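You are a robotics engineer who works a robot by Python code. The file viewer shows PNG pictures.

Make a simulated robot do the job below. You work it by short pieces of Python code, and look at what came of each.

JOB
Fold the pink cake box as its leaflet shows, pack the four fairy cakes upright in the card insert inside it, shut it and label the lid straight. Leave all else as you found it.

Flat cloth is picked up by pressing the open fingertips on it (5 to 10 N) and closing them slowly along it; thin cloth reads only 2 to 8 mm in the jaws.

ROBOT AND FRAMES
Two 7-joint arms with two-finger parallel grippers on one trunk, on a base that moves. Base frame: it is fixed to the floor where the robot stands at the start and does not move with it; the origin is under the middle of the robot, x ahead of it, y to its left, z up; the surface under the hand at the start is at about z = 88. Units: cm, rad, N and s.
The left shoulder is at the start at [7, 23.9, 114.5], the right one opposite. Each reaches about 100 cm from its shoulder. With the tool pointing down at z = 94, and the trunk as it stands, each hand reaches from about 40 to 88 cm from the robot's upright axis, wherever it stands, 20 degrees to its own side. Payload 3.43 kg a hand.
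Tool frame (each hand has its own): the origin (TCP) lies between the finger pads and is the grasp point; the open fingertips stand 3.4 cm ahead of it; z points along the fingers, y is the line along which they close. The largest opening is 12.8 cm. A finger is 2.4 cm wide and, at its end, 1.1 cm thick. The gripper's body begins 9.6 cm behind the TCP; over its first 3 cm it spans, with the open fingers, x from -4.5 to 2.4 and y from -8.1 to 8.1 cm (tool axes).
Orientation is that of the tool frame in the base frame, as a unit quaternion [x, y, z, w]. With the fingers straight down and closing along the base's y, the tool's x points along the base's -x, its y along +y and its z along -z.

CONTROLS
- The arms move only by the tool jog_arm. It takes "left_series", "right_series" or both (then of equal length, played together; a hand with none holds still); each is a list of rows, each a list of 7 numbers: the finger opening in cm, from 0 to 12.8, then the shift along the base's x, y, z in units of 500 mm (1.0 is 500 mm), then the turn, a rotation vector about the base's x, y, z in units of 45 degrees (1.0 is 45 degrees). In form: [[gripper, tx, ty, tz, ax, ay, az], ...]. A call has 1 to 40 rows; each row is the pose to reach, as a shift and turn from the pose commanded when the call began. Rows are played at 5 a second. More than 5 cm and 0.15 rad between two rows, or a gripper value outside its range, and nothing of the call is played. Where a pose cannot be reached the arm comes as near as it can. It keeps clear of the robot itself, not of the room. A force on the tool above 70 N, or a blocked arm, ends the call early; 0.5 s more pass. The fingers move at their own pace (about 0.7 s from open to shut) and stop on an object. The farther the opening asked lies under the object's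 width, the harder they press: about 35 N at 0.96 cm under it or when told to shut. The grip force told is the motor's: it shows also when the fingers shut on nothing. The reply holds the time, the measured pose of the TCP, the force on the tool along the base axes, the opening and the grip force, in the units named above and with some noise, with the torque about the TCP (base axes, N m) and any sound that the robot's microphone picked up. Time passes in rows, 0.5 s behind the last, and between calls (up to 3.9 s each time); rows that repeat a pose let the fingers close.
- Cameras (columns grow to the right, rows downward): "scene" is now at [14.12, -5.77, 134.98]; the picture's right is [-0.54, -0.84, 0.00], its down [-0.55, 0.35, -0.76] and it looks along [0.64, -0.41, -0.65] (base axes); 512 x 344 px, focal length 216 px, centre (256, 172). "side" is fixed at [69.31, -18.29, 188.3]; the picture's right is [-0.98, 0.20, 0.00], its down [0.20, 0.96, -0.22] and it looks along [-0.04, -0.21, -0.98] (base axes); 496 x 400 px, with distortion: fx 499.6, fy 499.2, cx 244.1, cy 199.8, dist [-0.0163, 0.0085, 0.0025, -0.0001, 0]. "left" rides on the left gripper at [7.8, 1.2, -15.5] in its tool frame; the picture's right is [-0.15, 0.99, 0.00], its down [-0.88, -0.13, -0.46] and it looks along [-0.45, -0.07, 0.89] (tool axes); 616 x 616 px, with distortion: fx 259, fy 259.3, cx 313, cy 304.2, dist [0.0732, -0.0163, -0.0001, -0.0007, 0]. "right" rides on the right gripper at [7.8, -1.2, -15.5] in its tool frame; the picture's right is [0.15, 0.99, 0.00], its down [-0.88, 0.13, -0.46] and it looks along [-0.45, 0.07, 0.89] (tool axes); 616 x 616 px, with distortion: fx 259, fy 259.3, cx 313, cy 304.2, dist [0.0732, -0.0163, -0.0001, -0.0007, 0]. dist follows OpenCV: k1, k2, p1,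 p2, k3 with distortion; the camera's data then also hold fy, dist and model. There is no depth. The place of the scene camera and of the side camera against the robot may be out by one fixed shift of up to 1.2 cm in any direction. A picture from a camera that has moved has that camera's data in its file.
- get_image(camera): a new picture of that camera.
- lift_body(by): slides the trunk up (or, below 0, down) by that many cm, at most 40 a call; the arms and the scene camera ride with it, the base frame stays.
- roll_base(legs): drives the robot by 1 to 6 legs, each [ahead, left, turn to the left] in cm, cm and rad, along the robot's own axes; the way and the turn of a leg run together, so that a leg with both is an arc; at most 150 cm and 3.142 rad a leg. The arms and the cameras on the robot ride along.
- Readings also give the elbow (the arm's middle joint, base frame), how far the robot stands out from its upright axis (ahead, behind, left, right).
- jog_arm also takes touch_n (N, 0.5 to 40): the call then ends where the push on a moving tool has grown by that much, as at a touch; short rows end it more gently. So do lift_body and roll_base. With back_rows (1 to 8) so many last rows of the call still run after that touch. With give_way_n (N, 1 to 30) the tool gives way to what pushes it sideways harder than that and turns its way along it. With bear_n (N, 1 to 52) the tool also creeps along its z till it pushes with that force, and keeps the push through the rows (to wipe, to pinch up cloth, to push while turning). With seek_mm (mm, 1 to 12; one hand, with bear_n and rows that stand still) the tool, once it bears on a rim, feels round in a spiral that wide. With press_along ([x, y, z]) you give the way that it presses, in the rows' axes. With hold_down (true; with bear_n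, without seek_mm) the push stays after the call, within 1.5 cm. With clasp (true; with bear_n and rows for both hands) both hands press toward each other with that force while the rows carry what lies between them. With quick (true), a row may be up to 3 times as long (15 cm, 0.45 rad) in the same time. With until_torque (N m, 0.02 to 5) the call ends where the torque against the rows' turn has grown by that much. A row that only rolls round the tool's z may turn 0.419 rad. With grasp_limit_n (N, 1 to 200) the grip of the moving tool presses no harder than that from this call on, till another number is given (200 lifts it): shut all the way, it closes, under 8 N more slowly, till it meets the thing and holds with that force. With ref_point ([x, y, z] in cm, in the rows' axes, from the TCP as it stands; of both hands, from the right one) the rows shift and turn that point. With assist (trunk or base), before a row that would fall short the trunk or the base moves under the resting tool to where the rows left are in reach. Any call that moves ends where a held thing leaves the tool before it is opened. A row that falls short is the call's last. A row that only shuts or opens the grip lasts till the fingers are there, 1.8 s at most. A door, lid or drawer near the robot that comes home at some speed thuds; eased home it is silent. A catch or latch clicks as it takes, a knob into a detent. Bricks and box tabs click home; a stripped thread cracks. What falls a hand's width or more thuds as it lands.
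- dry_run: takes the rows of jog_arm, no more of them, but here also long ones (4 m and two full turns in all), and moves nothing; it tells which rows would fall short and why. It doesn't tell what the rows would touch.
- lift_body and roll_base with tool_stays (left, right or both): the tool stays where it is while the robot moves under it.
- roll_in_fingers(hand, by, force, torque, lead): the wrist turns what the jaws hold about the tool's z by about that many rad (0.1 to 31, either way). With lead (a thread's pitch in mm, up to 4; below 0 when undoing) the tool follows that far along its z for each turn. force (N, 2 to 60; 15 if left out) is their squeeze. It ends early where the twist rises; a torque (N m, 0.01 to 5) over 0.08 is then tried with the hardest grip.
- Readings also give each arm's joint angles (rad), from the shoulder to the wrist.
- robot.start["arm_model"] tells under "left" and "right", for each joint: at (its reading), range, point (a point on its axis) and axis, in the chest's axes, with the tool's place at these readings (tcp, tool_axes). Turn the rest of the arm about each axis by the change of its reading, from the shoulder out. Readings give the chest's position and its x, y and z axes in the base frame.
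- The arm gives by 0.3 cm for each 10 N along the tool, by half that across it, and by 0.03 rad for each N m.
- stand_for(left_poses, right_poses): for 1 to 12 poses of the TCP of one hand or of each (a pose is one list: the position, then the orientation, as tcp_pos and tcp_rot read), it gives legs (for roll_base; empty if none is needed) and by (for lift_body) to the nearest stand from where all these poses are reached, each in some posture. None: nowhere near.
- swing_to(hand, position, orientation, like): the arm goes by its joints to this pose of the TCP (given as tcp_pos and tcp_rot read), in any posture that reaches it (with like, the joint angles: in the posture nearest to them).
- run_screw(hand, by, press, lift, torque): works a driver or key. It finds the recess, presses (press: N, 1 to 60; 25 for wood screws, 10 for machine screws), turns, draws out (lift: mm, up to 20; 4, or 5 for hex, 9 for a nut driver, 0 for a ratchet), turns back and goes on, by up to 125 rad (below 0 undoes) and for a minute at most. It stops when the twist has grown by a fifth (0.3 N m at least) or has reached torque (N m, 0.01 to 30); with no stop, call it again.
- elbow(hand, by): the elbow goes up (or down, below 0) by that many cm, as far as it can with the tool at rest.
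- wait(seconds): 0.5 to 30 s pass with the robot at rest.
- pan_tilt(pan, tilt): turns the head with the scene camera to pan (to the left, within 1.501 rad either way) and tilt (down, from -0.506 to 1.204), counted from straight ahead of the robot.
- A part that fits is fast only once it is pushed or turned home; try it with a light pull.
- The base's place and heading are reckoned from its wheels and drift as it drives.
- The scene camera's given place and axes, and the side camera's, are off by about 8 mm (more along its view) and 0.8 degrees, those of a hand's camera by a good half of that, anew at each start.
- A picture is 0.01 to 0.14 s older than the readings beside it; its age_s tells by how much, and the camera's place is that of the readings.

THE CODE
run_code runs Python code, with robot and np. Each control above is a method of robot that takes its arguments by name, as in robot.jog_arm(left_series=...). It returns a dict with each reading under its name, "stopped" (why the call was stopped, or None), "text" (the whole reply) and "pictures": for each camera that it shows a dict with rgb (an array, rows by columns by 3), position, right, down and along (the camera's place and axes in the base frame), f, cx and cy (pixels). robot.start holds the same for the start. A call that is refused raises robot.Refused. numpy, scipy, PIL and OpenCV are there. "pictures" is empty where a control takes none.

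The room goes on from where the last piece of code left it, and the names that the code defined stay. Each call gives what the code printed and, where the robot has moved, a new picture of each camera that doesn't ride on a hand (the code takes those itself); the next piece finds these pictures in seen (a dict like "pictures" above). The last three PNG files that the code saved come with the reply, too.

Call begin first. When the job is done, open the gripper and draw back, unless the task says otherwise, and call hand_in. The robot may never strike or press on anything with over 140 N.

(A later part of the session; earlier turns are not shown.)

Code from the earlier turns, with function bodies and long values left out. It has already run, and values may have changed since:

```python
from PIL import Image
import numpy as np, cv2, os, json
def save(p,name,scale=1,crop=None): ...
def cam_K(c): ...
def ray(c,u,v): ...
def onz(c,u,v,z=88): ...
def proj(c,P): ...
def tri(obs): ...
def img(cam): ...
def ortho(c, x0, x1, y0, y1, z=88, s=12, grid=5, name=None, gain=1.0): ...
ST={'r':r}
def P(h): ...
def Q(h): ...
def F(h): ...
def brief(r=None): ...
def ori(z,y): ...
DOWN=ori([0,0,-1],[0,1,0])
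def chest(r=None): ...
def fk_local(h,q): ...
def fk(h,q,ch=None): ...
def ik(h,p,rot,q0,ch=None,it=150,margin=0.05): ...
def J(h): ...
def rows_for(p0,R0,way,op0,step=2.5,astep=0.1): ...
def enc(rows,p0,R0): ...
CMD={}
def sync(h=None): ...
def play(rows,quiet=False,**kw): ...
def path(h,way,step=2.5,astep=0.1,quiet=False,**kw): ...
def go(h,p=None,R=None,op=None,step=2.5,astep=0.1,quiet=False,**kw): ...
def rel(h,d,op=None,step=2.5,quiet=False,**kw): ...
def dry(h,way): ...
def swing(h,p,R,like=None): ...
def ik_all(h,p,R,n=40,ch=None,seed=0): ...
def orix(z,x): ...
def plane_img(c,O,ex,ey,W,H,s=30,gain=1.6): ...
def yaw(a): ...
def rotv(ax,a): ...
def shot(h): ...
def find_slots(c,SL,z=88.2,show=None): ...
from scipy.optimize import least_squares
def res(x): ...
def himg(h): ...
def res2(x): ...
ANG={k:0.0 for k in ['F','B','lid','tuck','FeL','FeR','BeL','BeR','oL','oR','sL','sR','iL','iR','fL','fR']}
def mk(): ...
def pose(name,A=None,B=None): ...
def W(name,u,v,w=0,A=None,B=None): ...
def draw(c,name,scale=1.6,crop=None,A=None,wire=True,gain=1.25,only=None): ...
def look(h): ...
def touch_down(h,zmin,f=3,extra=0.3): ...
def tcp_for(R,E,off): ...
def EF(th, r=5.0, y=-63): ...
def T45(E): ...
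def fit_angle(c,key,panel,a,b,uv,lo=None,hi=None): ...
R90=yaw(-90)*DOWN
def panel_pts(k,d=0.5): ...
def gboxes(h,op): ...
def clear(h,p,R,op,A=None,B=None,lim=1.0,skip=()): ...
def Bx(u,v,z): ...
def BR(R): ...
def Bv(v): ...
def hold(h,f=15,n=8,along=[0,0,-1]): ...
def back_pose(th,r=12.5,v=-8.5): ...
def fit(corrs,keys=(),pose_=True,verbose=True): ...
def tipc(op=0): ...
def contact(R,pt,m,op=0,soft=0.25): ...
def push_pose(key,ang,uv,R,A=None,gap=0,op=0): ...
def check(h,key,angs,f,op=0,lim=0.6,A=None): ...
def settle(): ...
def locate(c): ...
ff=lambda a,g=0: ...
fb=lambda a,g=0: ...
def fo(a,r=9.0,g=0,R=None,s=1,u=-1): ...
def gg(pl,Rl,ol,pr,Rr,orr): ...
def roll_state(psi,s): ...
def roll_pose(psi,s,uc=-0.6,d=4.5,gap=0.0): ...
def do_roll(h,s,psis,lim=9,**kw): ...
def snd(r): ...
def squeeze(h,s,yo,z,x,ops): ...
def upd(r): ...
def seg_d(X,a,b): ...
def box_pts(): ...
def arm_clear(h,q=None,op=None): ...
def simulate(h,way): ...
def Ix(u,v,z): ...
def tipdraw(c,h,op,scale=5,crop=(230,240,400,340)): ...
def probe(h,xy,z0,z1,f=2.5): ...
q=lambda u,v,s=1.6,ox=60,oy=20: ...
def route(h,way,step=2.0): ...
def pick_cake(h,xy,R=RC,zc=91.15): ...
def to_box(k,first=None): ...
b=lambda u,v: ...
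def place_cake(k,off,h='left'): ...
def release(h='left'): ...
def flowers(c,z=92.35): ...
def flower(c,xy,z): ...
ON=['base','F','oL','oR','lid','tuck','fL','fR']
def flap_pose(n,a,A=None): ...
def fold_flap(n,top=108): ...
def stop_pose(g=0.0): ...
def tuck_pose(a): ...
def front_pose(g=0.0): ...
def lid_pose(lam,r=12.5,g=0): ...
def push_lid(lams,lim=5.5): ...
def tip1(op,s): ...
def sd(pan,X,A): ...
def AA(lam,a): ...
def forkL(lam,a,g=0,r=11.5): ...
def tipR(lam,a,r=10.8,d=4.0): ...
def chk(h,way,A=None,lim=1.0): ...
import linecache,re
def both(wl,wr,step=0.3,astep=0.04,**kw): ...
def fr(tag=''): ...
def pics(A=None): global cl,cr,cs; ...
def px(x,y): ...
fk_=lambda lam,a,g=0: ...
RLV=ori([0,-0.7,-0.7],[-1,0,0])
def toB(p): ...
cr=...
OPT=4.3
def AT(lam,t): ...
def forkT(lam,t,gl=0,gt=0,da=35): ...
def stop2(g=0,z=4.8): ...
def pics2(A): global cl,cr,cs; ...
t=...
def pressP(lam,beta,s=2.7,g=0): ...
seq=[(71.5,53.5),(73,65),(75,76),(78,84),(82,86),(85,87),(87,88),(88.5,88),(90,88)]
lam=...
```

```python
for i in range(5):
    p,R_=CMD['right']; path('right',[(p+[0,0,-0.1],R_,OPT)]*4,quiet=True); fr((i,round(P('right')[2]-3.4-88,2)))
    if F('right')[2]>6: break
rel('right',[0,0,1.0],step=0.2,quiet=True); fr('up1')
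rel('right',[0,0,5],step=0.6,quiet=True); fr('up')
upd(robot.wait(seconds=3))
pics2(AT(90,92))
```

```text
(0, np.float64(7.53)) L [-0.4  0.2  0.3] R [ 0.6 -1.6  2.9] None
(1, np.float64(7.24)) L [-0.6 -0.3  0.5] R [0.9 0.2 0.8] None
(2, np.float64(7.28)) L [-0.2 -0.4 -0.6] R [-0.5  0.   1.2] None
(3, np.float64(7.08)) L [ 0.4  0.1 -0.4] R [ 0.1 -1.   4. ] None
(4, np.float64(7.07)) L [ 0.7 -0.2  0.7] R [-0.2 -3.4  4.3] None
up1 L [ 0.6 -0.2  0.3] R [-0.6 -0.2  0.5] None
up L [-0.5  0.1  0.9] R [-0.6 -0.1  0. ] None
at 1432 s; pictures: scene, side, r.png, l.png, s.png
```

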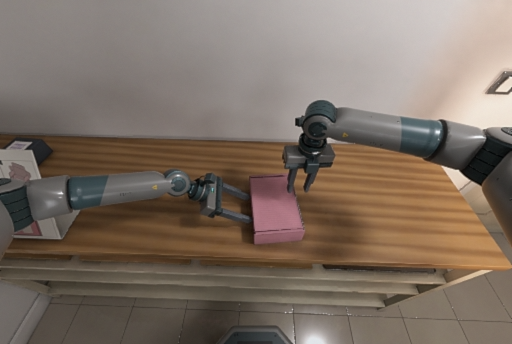

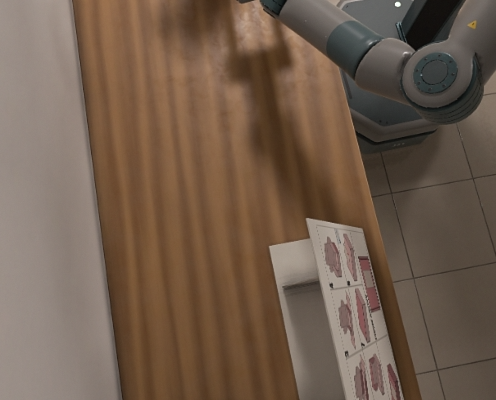

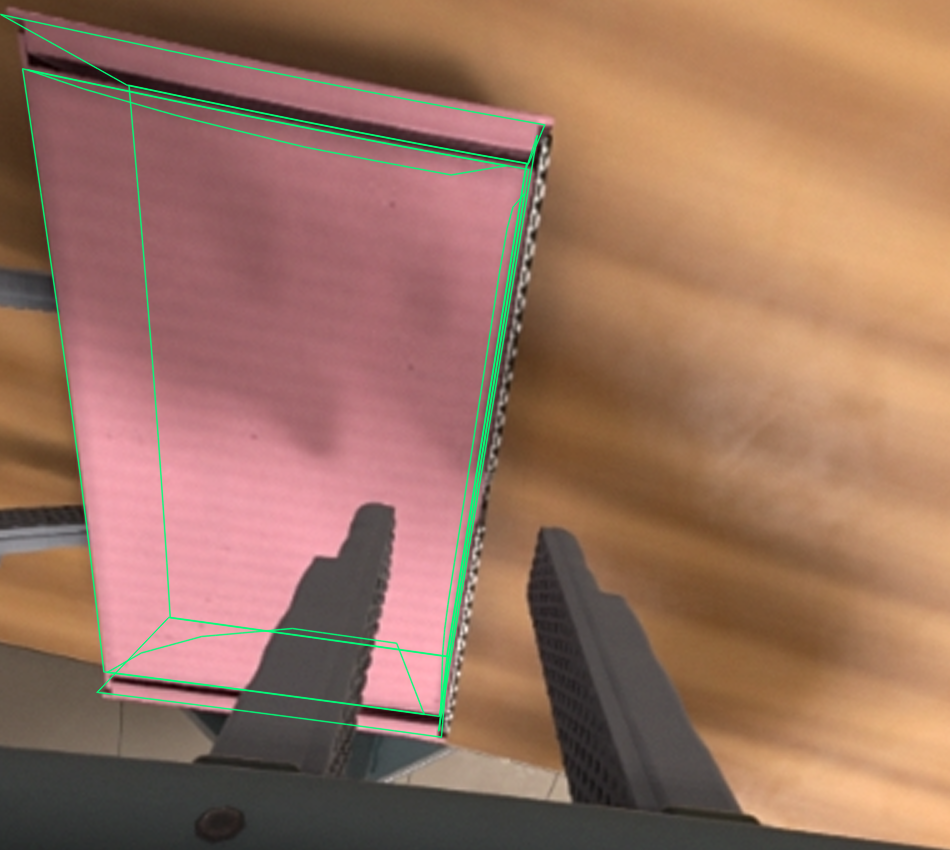

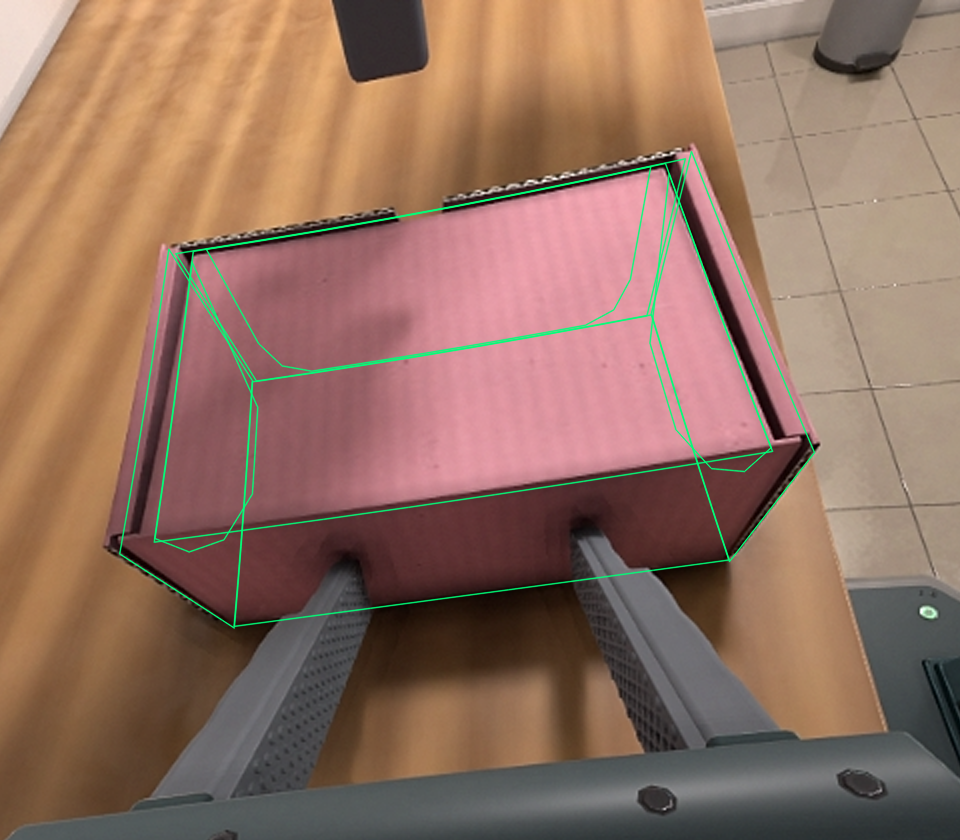

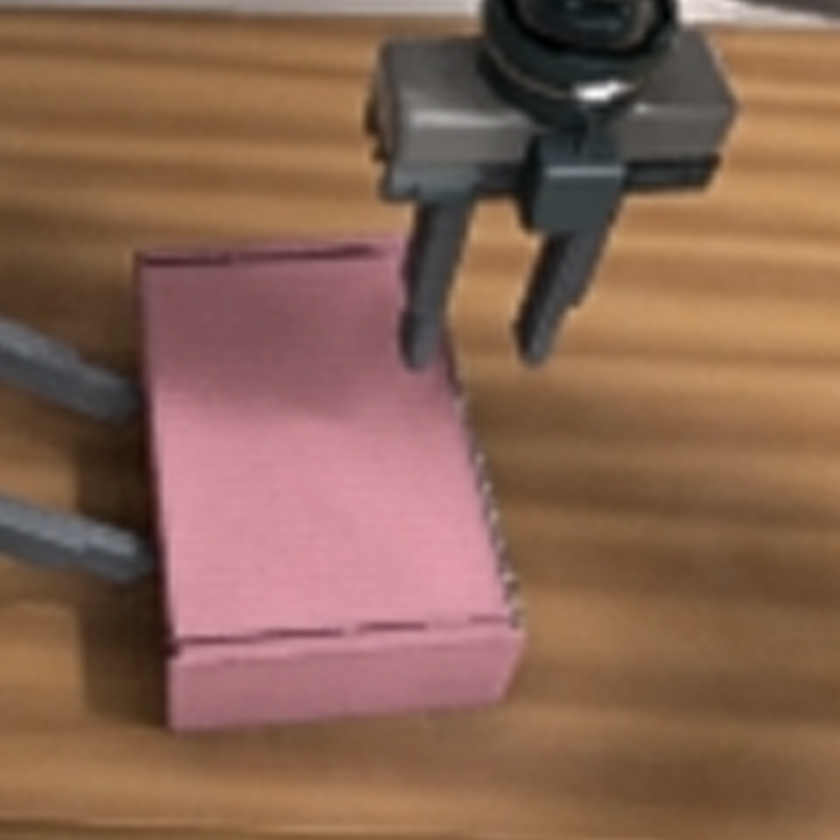

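```python
ANG['lid']=91.5+(90-ANG['B']); ANG['tuck']=90; ANG['fL']=ANG['fR']=88
go('left',*stop2(3),step=0.6,quiet=True)
path('left',[([53,-78,108],RLV,8)],step=2,quiet=True)
path('right',[([54,-112,112],None,8)],step=2,quiet=True)
cl=look('left'); cr=look('right')
draw(cl,'l.png',scale=2,crop=(80,0,560,420),only=ON)
upd(robot.pan_tilt(pan=1.0,tilt=0.5)); cs=img('scene'); draw(cs,'s.png',scale=2.5,wire=False)
print(ST['r']['text'])
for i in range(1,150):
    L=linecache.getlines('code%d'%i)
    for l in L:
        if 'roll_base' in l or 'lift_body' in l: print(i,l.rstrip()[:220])
print(robot.start['arm_model']['left'])
```

```text
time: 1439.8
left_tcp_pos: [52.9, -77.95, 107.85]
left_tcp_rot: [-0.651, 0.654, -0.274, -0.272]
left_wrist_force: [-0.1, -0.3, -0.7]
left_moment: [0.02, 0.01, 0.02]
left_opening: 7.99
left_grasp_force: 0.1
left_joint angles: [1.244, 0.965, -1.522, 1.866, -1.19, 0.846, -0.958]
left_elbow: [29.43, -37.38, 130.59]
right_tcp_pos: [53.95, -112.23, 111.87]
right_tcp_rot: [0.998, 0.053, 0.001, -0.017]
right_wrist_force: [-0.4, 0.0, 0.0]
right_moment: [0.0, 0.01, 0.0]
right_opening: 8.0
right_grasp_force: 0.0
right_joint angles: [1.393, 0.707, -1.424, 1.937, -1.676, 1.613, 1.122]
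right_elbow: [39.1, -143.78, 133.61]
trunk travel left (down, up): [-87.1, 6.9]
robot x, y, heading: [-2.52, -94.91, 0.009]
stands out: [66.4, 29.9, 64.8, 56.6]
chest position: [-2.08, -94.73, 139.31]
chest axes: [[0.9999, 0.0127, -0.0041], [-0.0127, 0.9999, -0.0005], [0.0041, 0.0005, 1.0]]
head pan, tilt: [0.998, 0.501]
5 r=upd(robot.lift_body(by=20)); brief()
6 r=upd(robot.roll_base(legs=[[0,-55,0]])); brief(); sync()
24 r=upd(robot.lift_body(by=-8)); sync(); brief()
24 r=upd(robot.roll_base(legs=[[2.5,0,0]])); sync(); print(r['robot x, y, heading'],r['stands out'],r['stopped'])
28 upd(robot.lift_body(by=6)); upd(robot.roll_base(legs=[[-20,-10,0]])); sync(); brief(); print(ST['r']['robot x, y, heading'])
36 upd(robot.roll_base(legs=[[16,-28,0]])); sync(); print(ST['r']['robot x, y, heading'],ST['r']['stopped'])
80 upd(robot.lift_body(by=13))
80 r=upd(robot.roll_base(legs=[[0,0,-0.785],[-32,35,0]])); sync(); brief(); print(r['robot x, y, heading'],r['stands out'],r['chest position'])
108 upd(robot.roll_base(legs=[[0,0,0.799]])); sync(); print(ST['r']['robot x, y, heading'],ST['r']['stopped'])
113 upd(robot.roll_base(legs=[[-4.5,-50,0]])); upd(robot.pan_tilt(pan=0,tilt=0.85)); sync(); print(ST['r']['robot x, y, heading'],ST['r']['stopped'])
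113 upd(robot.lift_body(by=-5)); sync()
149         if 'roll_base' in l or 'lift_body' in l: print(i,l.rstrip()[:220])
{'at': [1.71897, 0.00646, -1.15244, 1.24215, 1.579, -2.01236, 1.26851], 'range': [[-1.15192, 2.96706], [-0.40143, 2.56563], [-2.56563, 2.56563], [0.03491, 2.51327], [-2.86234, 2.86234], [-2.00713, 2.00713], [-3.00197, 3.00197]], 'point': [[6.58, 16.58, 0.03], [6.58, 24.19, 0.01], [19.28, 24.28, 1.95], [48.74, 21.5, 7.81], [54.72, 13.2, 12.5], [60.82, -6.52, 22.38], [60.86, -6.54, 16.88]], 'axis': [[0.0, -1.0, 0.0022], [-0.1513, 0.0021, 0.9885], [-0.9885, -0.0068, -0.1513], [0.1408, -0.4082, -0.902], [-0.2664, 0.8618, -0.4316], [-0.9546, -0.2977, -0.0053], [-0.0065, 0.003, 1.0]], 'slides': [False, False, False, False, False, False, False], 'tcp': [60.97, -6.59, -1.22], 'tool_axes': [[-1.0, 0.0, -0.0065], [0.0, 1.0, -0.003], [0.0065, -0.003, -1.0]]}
at 1440 s; pictures: scene, side, l.png, s.png
```

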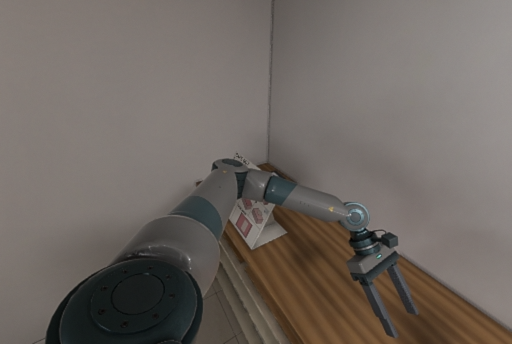

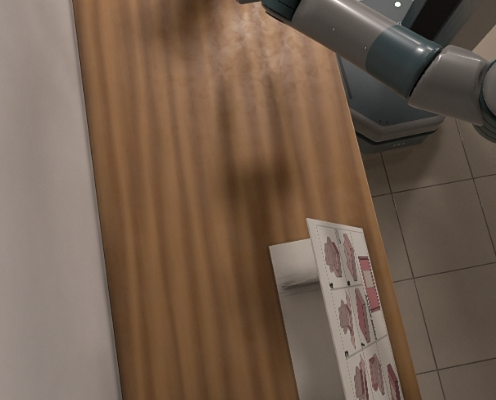

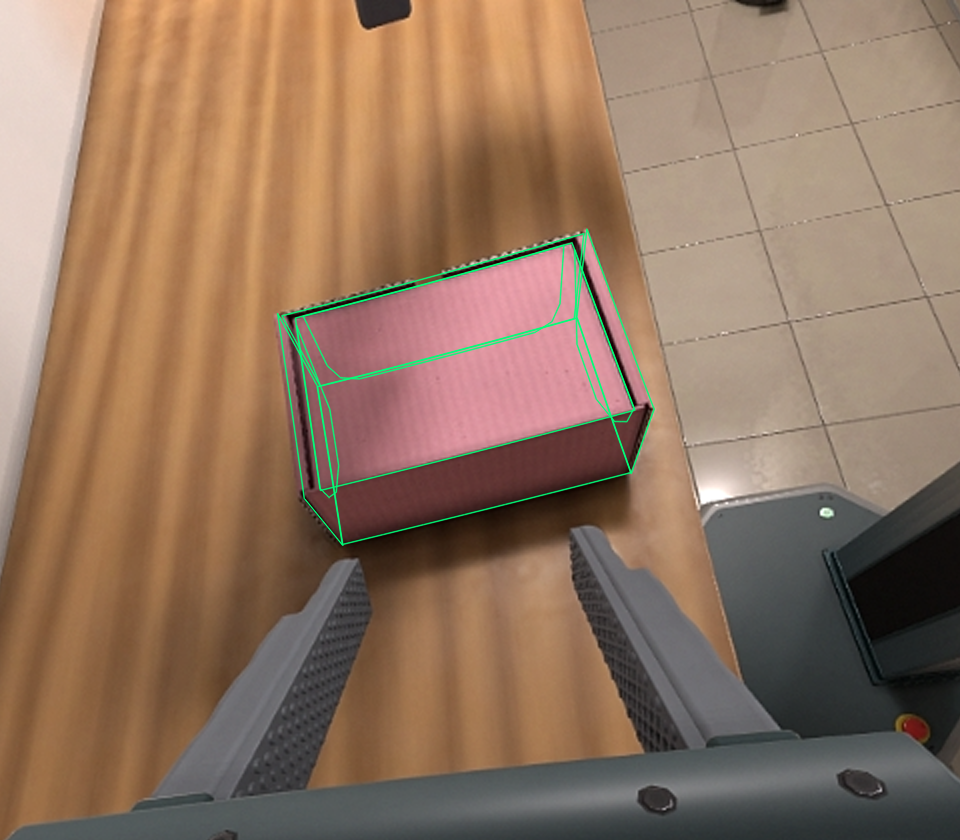

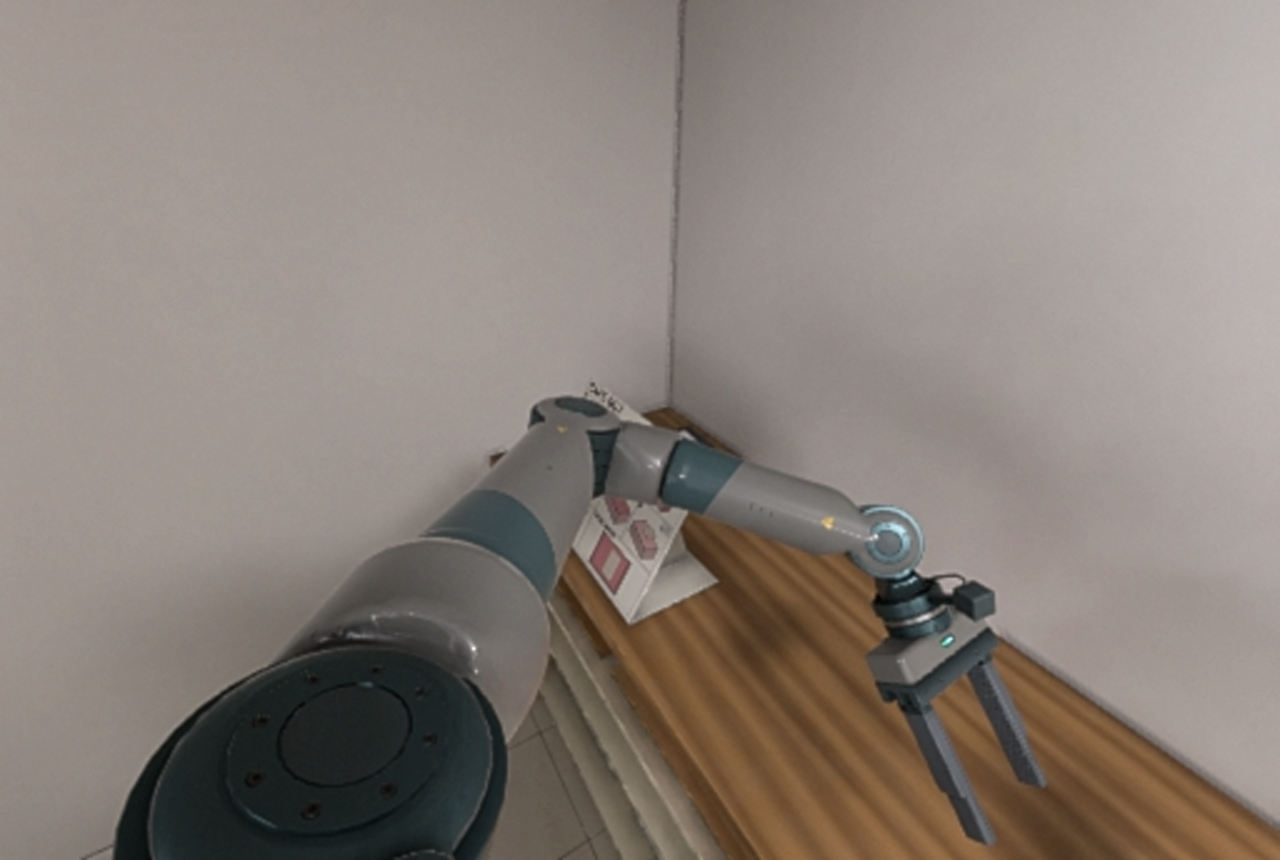

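```python
upd(robot.pan_tilt(pan=0.5,tilt=0.7))
wl=[([50,-85,122],DOWN,8)]; wr=[([42,-125,120],R90,8)]
print(dry('left',wl),dry('right',wr))
route('left',wl); route('right',wr)
upd(robot.lift_body(by=5)); sync(); brief(); print(ST['r']['chest position'],ST['r']['trunk travel left (down, up)'])
if min(ST['r']['left_elbow'][2],P('left')[2])>124:
    r=upd(robot.roll_base(legs=[[3,50,0]])); sync(); brief(); print(r['robot x, y, heading'],r['stands out'],arm_clear('left'))
cs=img('scene'); draw(cs,'s.png',scale=2.5,wire=False)
```

```text
every row is in reach every row is in reach
t 1451.5 stopped: None
  left p [ 49.79 -85.11 126.83] z [-0.  0. -1.] y [0. 1. 0.] F [-0.3 -0.7  0.1] op 7.99 g 0.1 elb [ 42. -52. 150.] q [ 1.73  0.52 -1.59  1.98 -1.42  1.57 -1.69]
  right p [  42.09 -125.26  124.89] z [-0.  0. -1.] y [ 1. -0. -0.] F [-0.1 -0.5  0.7] op 8.0 g 0.2 elb [  27. -155.  144.] q [ 1.52  1.11 -1.35  2.31 -1.47  1.71 -0.35]
[-2.03, -95.09, 144.04] [-92.1, 1.9]
t 1454.7 stopped: None
  left p [ 51.7  -33.37 126.84] z [-0. -0. -1.] y [-0.01  1.    0.  ] F [ 0.2  0.  -0.7] op 7.99 g 0.0 elb [ 43.  -0. 150.] q [ 1.73  0.52 -1.58  1.98 -1.42  1.57 -1.69]
  right p [ 44.72 -73.49 124.96] z [ 0.    0.01 -1.  ] y [1.   0.01 0.  ] F [ 0.2 -0.5 -0.4] op 8.0 g 0.1 elb [  30. -104.  144.] q [ 1.52  1.11 -1.35  2.31 -1.47  1.71 -0.35]
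[-0.57, -43.35, 0.026] [57.1, 29.9, 48.4, 68.5] {'leaf': 23.8, 'box': 70.7, 'leaf_g': 10.3, 'wallL': 28.6, 'wallB': 34.6}
at 1455 s; pictures: scene, side, s.png
```

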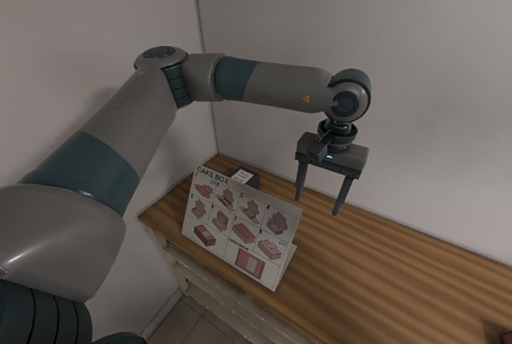

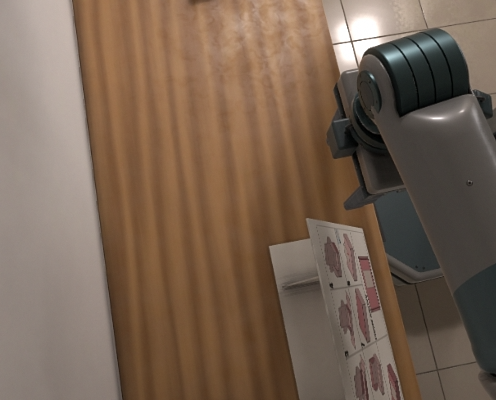

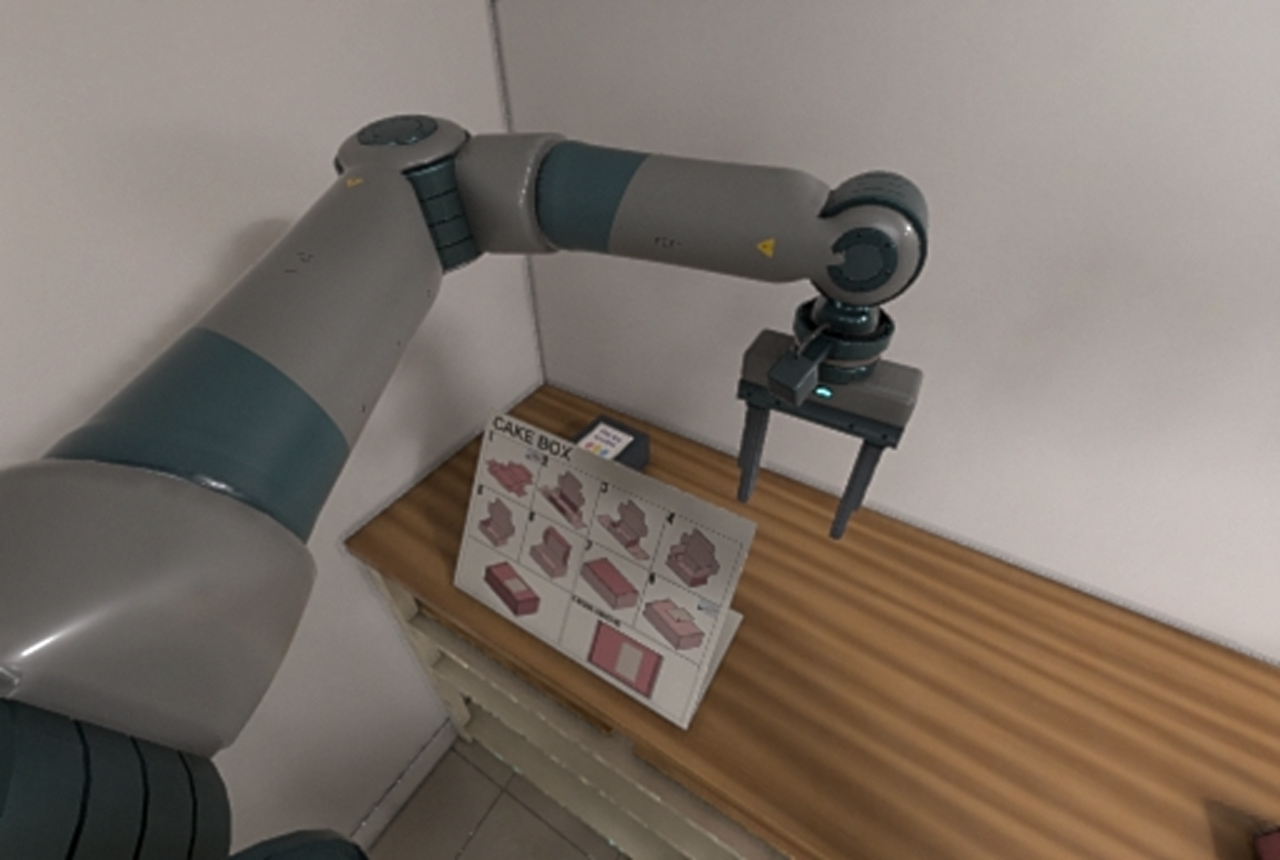

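```python
way=[([68,-20,127],yaw(60)*DOWN,12.8),([72,-4,116],yaw(90)*DOWN,12.8)]
print(dry('left',way)); simulate('left',way)
way2=way+[([72,4,120],yaw(20)*DOWN)]
print(dry('left',way2)); simulate('left',way2)
```

```text
every row is in reach
sim {'leaf': 17.3, 'box': 71.6, 'leaf_g': 6.1, 'wallL': 22.0, 'wallB': 14.0} err 0.0 q [ 1.57  0.7  -1.71  1.14 -1.51  1.44 -1.16] elb [ 40.   7. 144.]
every row is in reach
sim {'leaf': 17.3, 'box': 71.6, 'leaf_g': 6.1, 'wallL': 20.0, 'wallB': 14.0} err 0.0 q [ 1.61  0.76 -1.68  1.02 -1.5   1.52 -2.56] elb [ 39.   8. 145.]
at 1455 s; pictures: scene, side
```

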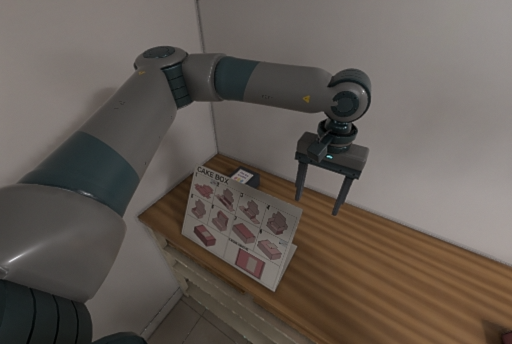

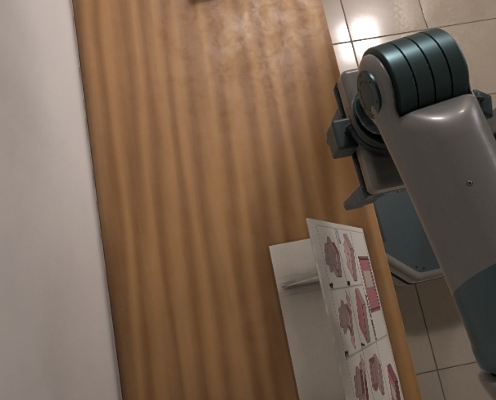

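```python
route('left',[([68,-20,127],yaw(60)*DOWN,12.8),([73,-4,113],yaw(90)*DOWN,12.8)]); upd(robot.wait(seconds=0.5)); A1=look('left')
route('left',[([76,6,113],yaw(25)*DOWN)]); upd(robot.wait(seconds=0.5)); A2=look('left'); brief()
draw(A1,'l.png',scale=2.2,crop=(100,60,520,420),wire=False,gain=1.1); draw(A2,'r.png',scale=2.2,crop=(100,60,520,420),wire=False,gain=1.1)
```

```text
t 1466.1 stopped: None
  left p [ 76.14   6.4  112.99] z [ 0. -0. -1.] y [-0.42  0.91 -0.  ] F [-1.   0.3  0.3] op 12.81 g 0.1 elb [ 42.   4. 141.] q [ 1.48  0.61 -1.63  0.65 -1.52  1.44 -2.69]
  right p [ 44.56 -73.21 124.91] z [ 0.    0.01 -1.  ] y [1.   0.01 0.  ] F [ 0.1  0.4 -0.2] op 8.0 g 0.0 elb [  30. -104.  144.] q [ 1.51  1.11 -1.35  2.31 -1.48  1.7  -0.35]
at 1466 s; pictures: scene, side, l.png, r.png
```

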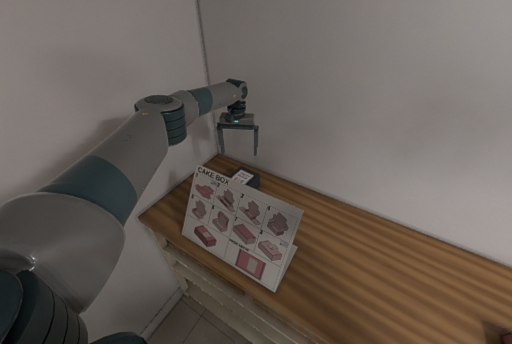

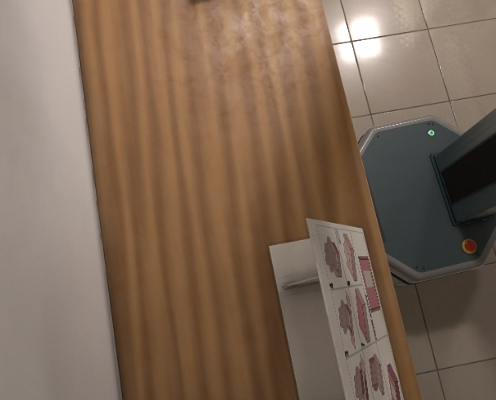

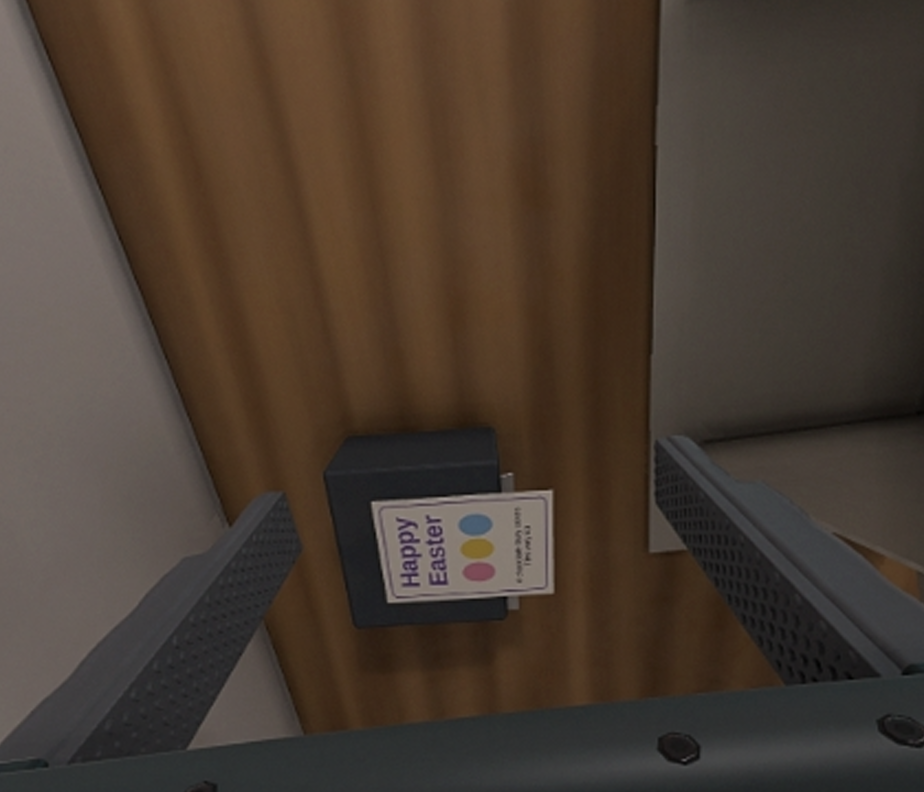

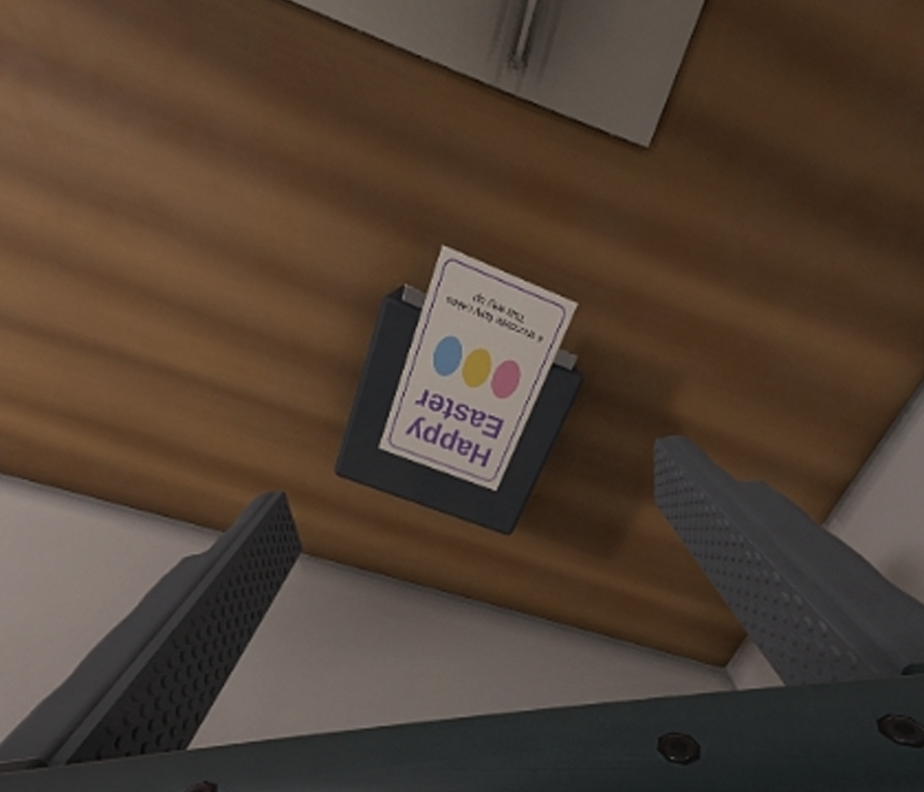

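```python
def q22(x,y): return ((x+.5)/2.2-.5+100,(y+.5)/2.2-.5+60)
pts={'label bot -y':((553,489),(442,246)),'label bot +y':((554,593),(578,302)),'label top -y':((372,501),(379,448)),'label top +y':((387,603),(497,490)),
'disp back -y':((325,471),(336,474)),'disp back +y':((354,627),(512,534)),'disp front -y':((498,461),(385,296)),'disp front +y':((506,619),(583,373)),'plate -y':((512,473),(405,285)),'plate +y':((518,609),(577,354)),'leaf foot':((649,552),(649,147))}
T={}
for k,(a,b) in pts.items():
    t=tri([(A1,*q22(*a)),(A2,*q22(*b))]); T[k]=t; print(k,t)
draw(A1,'l.png',scale=7,crop=(235,240,365,360),wire=False,gain=1.6); draw(A2,'r.png',scale=6,crop=(235,160,385,315),wire=False,gain=1.6)
```

```text
label bot -y (array([69.141,  2.51 , 95.714]), [0.026113196089656183, 0.026113196089675585])
label bot +y (array([69.647, 10.096, 95.823]), [0.03240118556661179, 0.0324011855665969])
label top -y (array([80.46 ,  1.65 , 95.754]), [0.05194843476979243, 0.05194843476978642])
label top +y (array([81.116,  9.316, 95.684]), [0.02780601676919193, 0.027806016769220843])
disp back -y (array([82.978, -0.574, 95.399]), [0.0901542251804636, 0.09015422518045357])
disp back +y (array([84.028, 11.314, 95.169]), [0.025767047095882102, 0.02576704709589105])
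disp front -y (array([72.265,  0.216, 95.618]), [0.0028037876669292534, 0.002803787666896824])
disp front +y (array([73.048, 11.772, 95.764]), [0.12475939449567593, 0.12475939449567862])
plate -y (array([71.48 ,  1.116, 95.589]), [0.029211943758897976, 0.02921194375888567])
plate +y (array([72.157, 11.054, 95.785]), [0.09074050000151065, 0.09074050000148495])
leaf foot (array([61.356, 12.303, 88.393]), [0.027355966015890073, 0.02735596601589283])
at 1466 s; pictures: l.png, r.png
```

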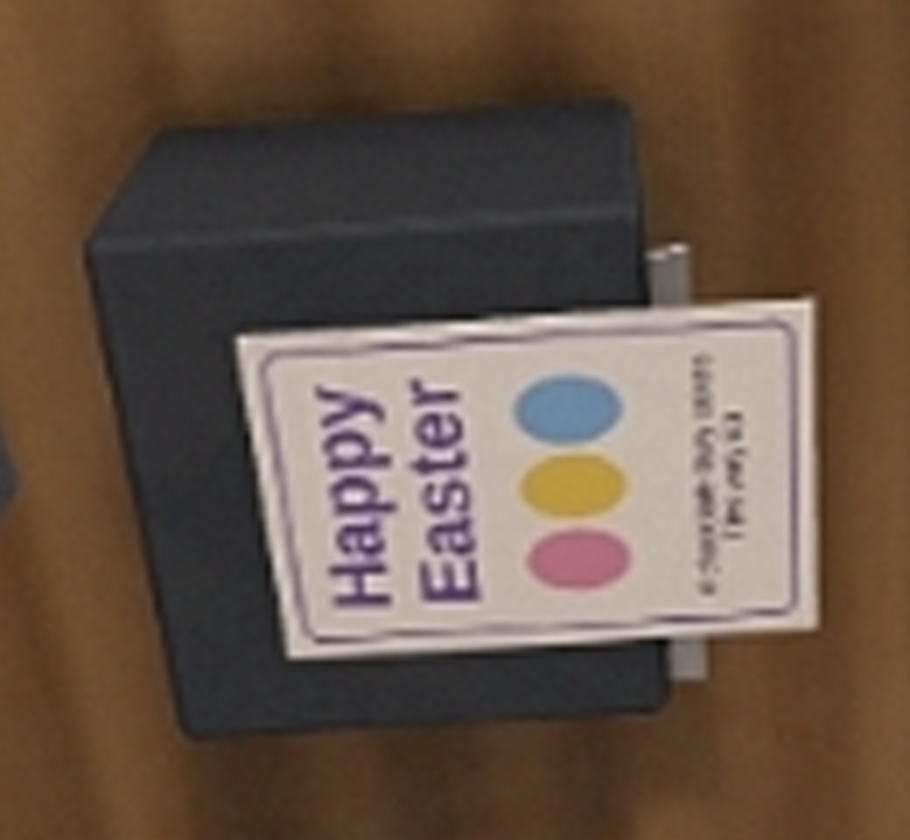

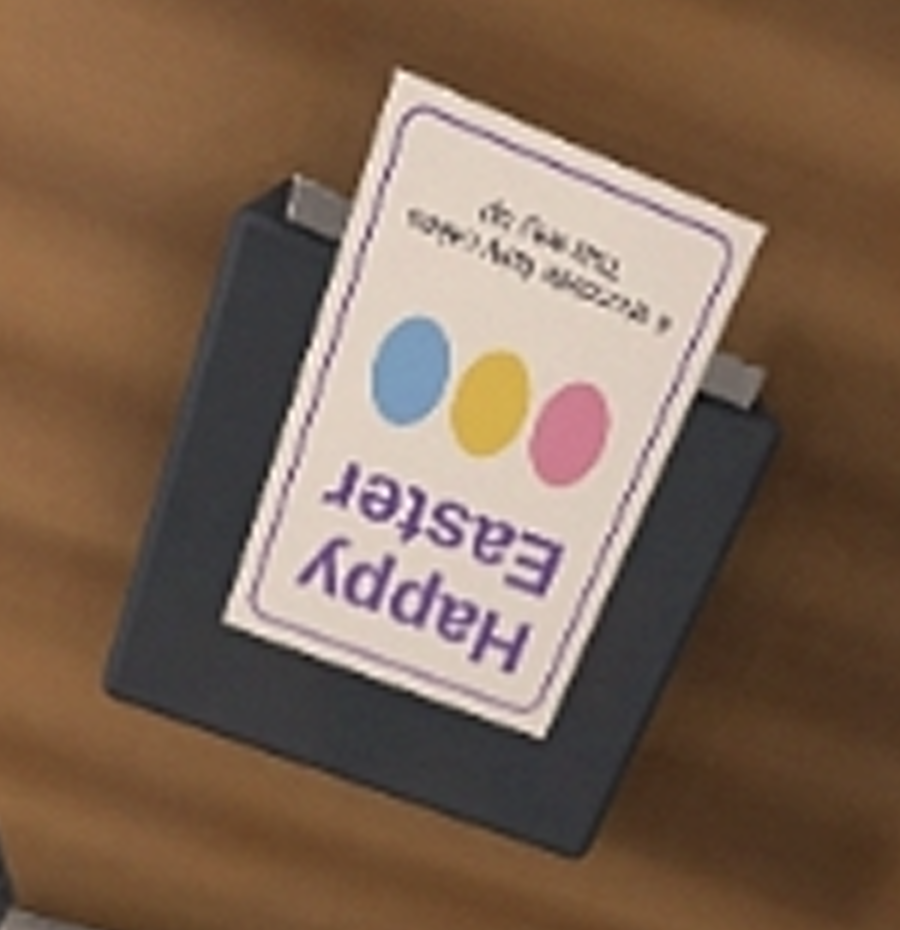

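```python
ims=[]
for k in ('R','S','D','L1','L2','V','V3','W1','W2','Vb'):
    c=globals()[k]; im=cv2.resize(c['rgb'],(300,300)); cv2.putText(im,k,(5,25),0,1,(255,255,0),2); ims.append(im); print(k,np.round(c['position']))
save(np.vstack([np.hstack(ims[:5]),np.hstack(ims[5:])]),'o.png')
for f in ('p1.png','p2.png'): Image.open(f).save('c_'+f)
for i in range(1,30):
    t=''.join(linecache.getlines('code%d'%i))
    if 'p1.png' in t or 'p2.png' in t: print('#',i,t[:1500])
```

```text
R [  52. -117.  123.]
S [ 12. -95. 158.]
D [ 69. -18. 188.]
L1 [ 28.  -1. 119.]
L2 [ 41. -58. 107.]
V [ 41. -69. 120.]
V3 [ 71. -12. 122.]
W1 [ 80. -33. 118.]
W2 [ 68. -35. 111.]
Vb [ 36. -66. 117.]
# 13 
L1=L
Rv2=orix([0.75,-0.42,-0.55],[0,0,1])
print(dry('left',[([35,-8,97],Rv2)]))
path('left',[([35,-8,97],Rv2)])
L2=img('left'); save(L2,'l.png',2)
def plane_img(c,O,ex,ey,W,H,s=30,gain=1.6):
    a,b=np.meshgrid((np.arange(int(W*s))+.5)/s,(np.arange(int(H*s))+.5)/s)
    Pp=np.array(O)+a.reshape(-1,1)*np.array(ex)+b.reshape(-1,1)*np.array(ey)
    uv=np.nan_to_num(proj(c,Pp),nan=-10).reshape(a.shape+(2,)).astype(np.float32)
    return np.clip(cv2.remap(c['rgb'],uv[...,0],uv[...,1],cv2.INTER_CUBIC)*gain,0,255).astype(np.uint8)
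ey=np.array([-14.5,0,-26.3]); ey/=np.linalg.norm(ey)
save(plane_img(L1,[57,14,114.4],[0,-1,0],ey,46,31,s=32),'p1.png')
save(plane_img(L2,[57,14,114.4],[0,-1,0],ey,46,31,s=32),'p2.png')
at 1466 s; pictures: o.png, c_p1.png, c_p2.png
```

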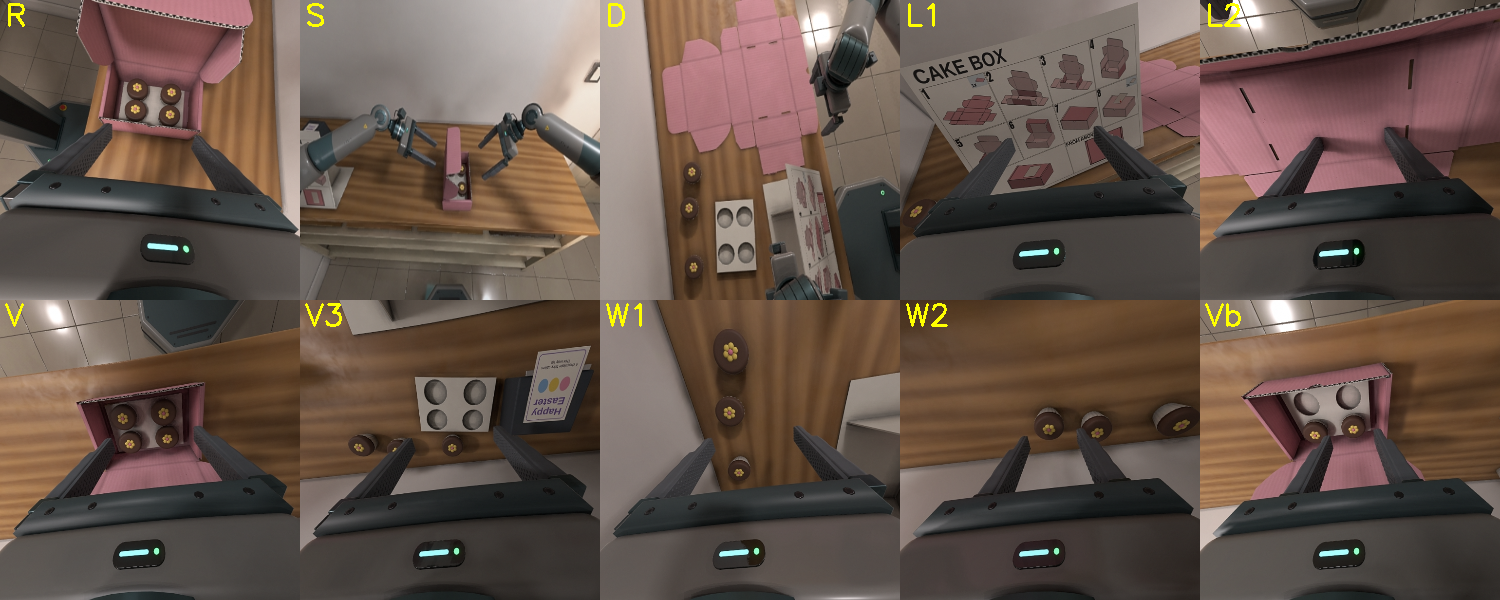

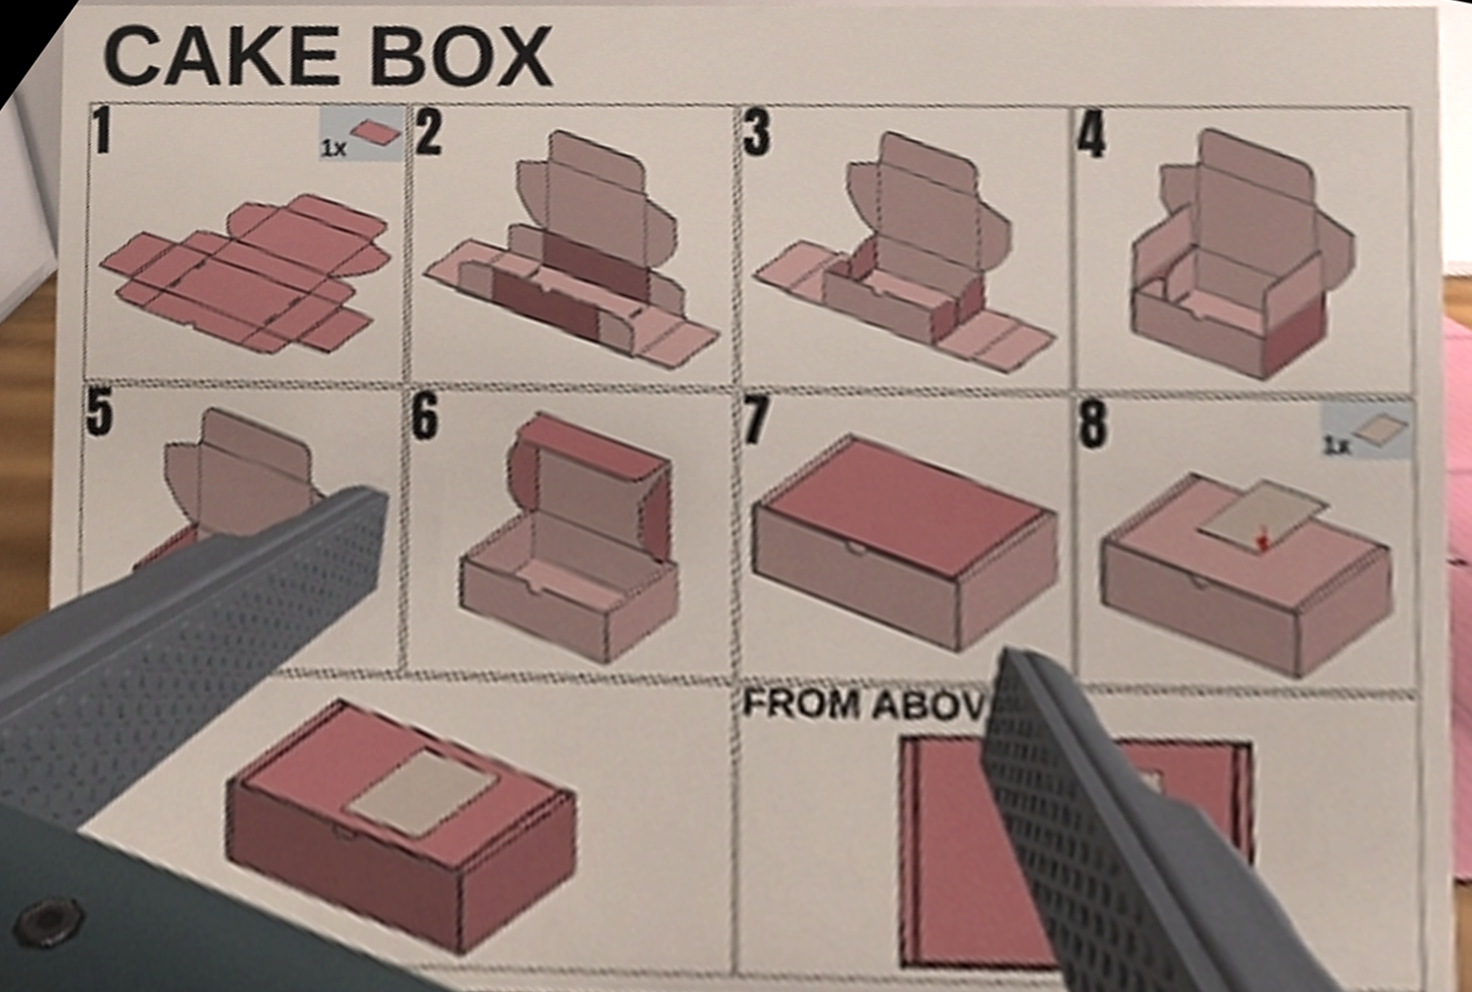

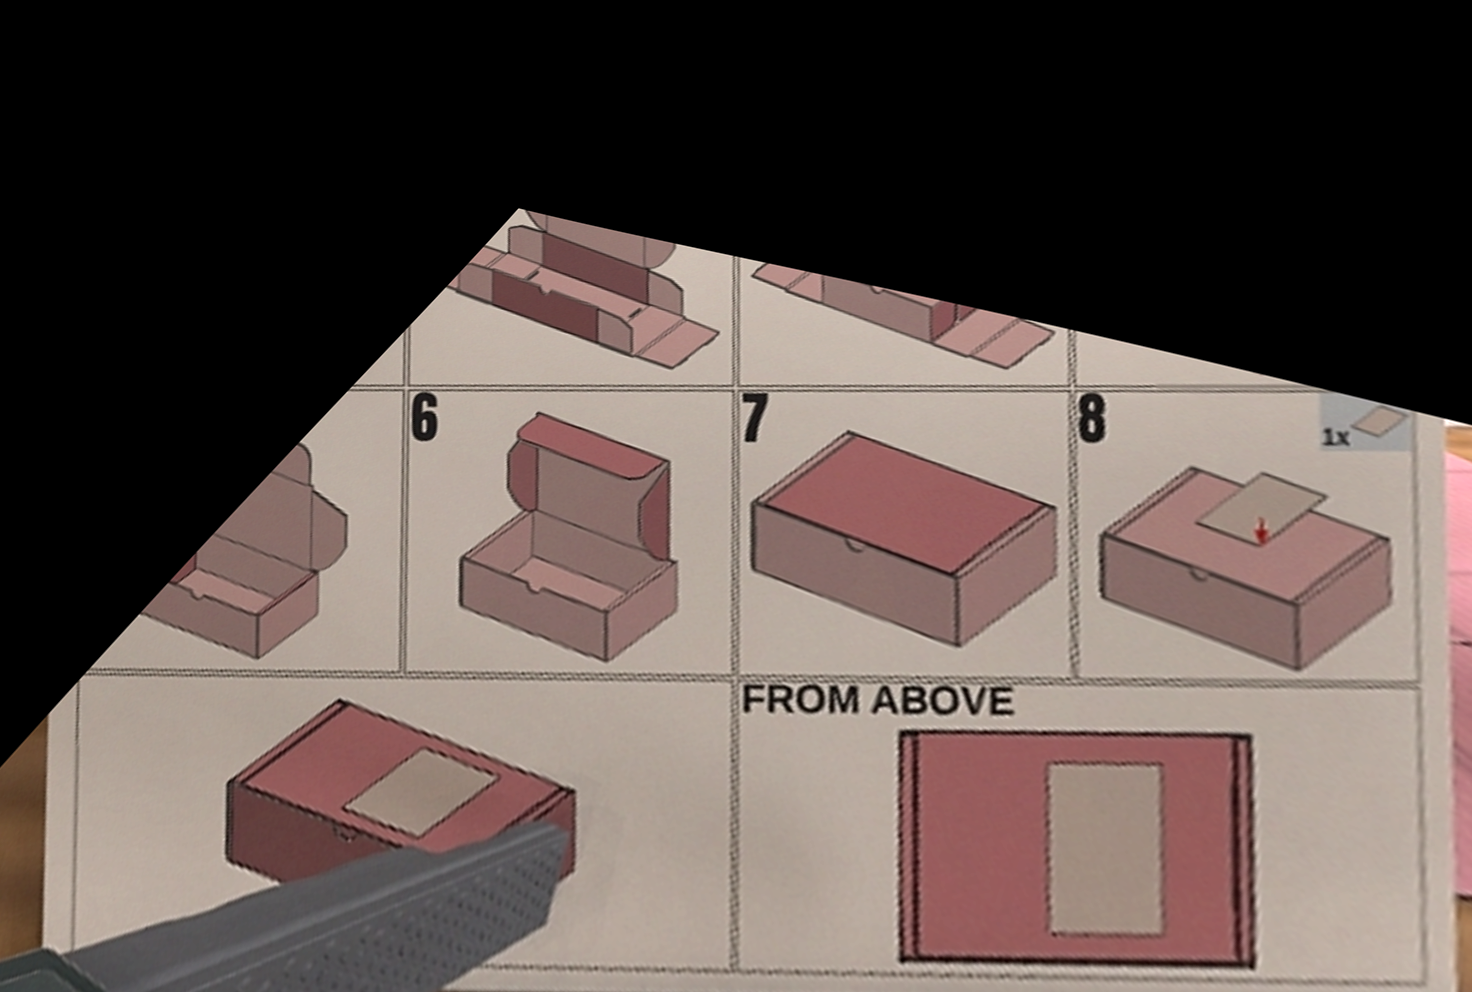

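```python
route('left',[([72,-4,122],yaw(90)*DOWN,8),([68,-22,128],yaw(120)*DOWN),([50,-34,127],yaw(150)*DOWN)])
r=upd(robot.roll_base(legs=[[-3.3,-54,-0.026]])); upd(robot.pan_tilt(pan=0,tilt=0.85)); sync(); print(r['robot x, y, heading'],r['stopped'])
upd(robot.lift_body(by=-12)); sync(); brief()
cl=look('left'); cr=look('right')
draw(cl,'l.png',scale=2,crop=(80,0,560,420),only=ON); draw(cr,'r.png',scale=2,crop=(80,0,560,420),only=ON)
```

```text
[-3.15, -98.26, -0.0] None
t 1482.4 stopped: None
  left p [ 47.65 -90.   115.16] z [-0.  0. -1.] y [-0.53 -0.85 -0.  ] F [-0.4 -0.2 -0.1] op 8.0 g 0.0 elb [ 42. -57. 141.] q [ 1.82  0.5  -1.68  2.03 -1.37  1.49  0.95]
  right p [  40.96 -129.39  112.91] z [ 0.  0. -1.] y [ 1.   -0.02  0.  ] F [ 0.6 -0.6  0.1] op 8.0 g 0.0 elb [  25. -159.  132.] q [ 1.53  1.11 -1.36  2.31 -1.46  1.71 -0.35]
at 1483 s; pictures: scene, side, l.png, r.png
```

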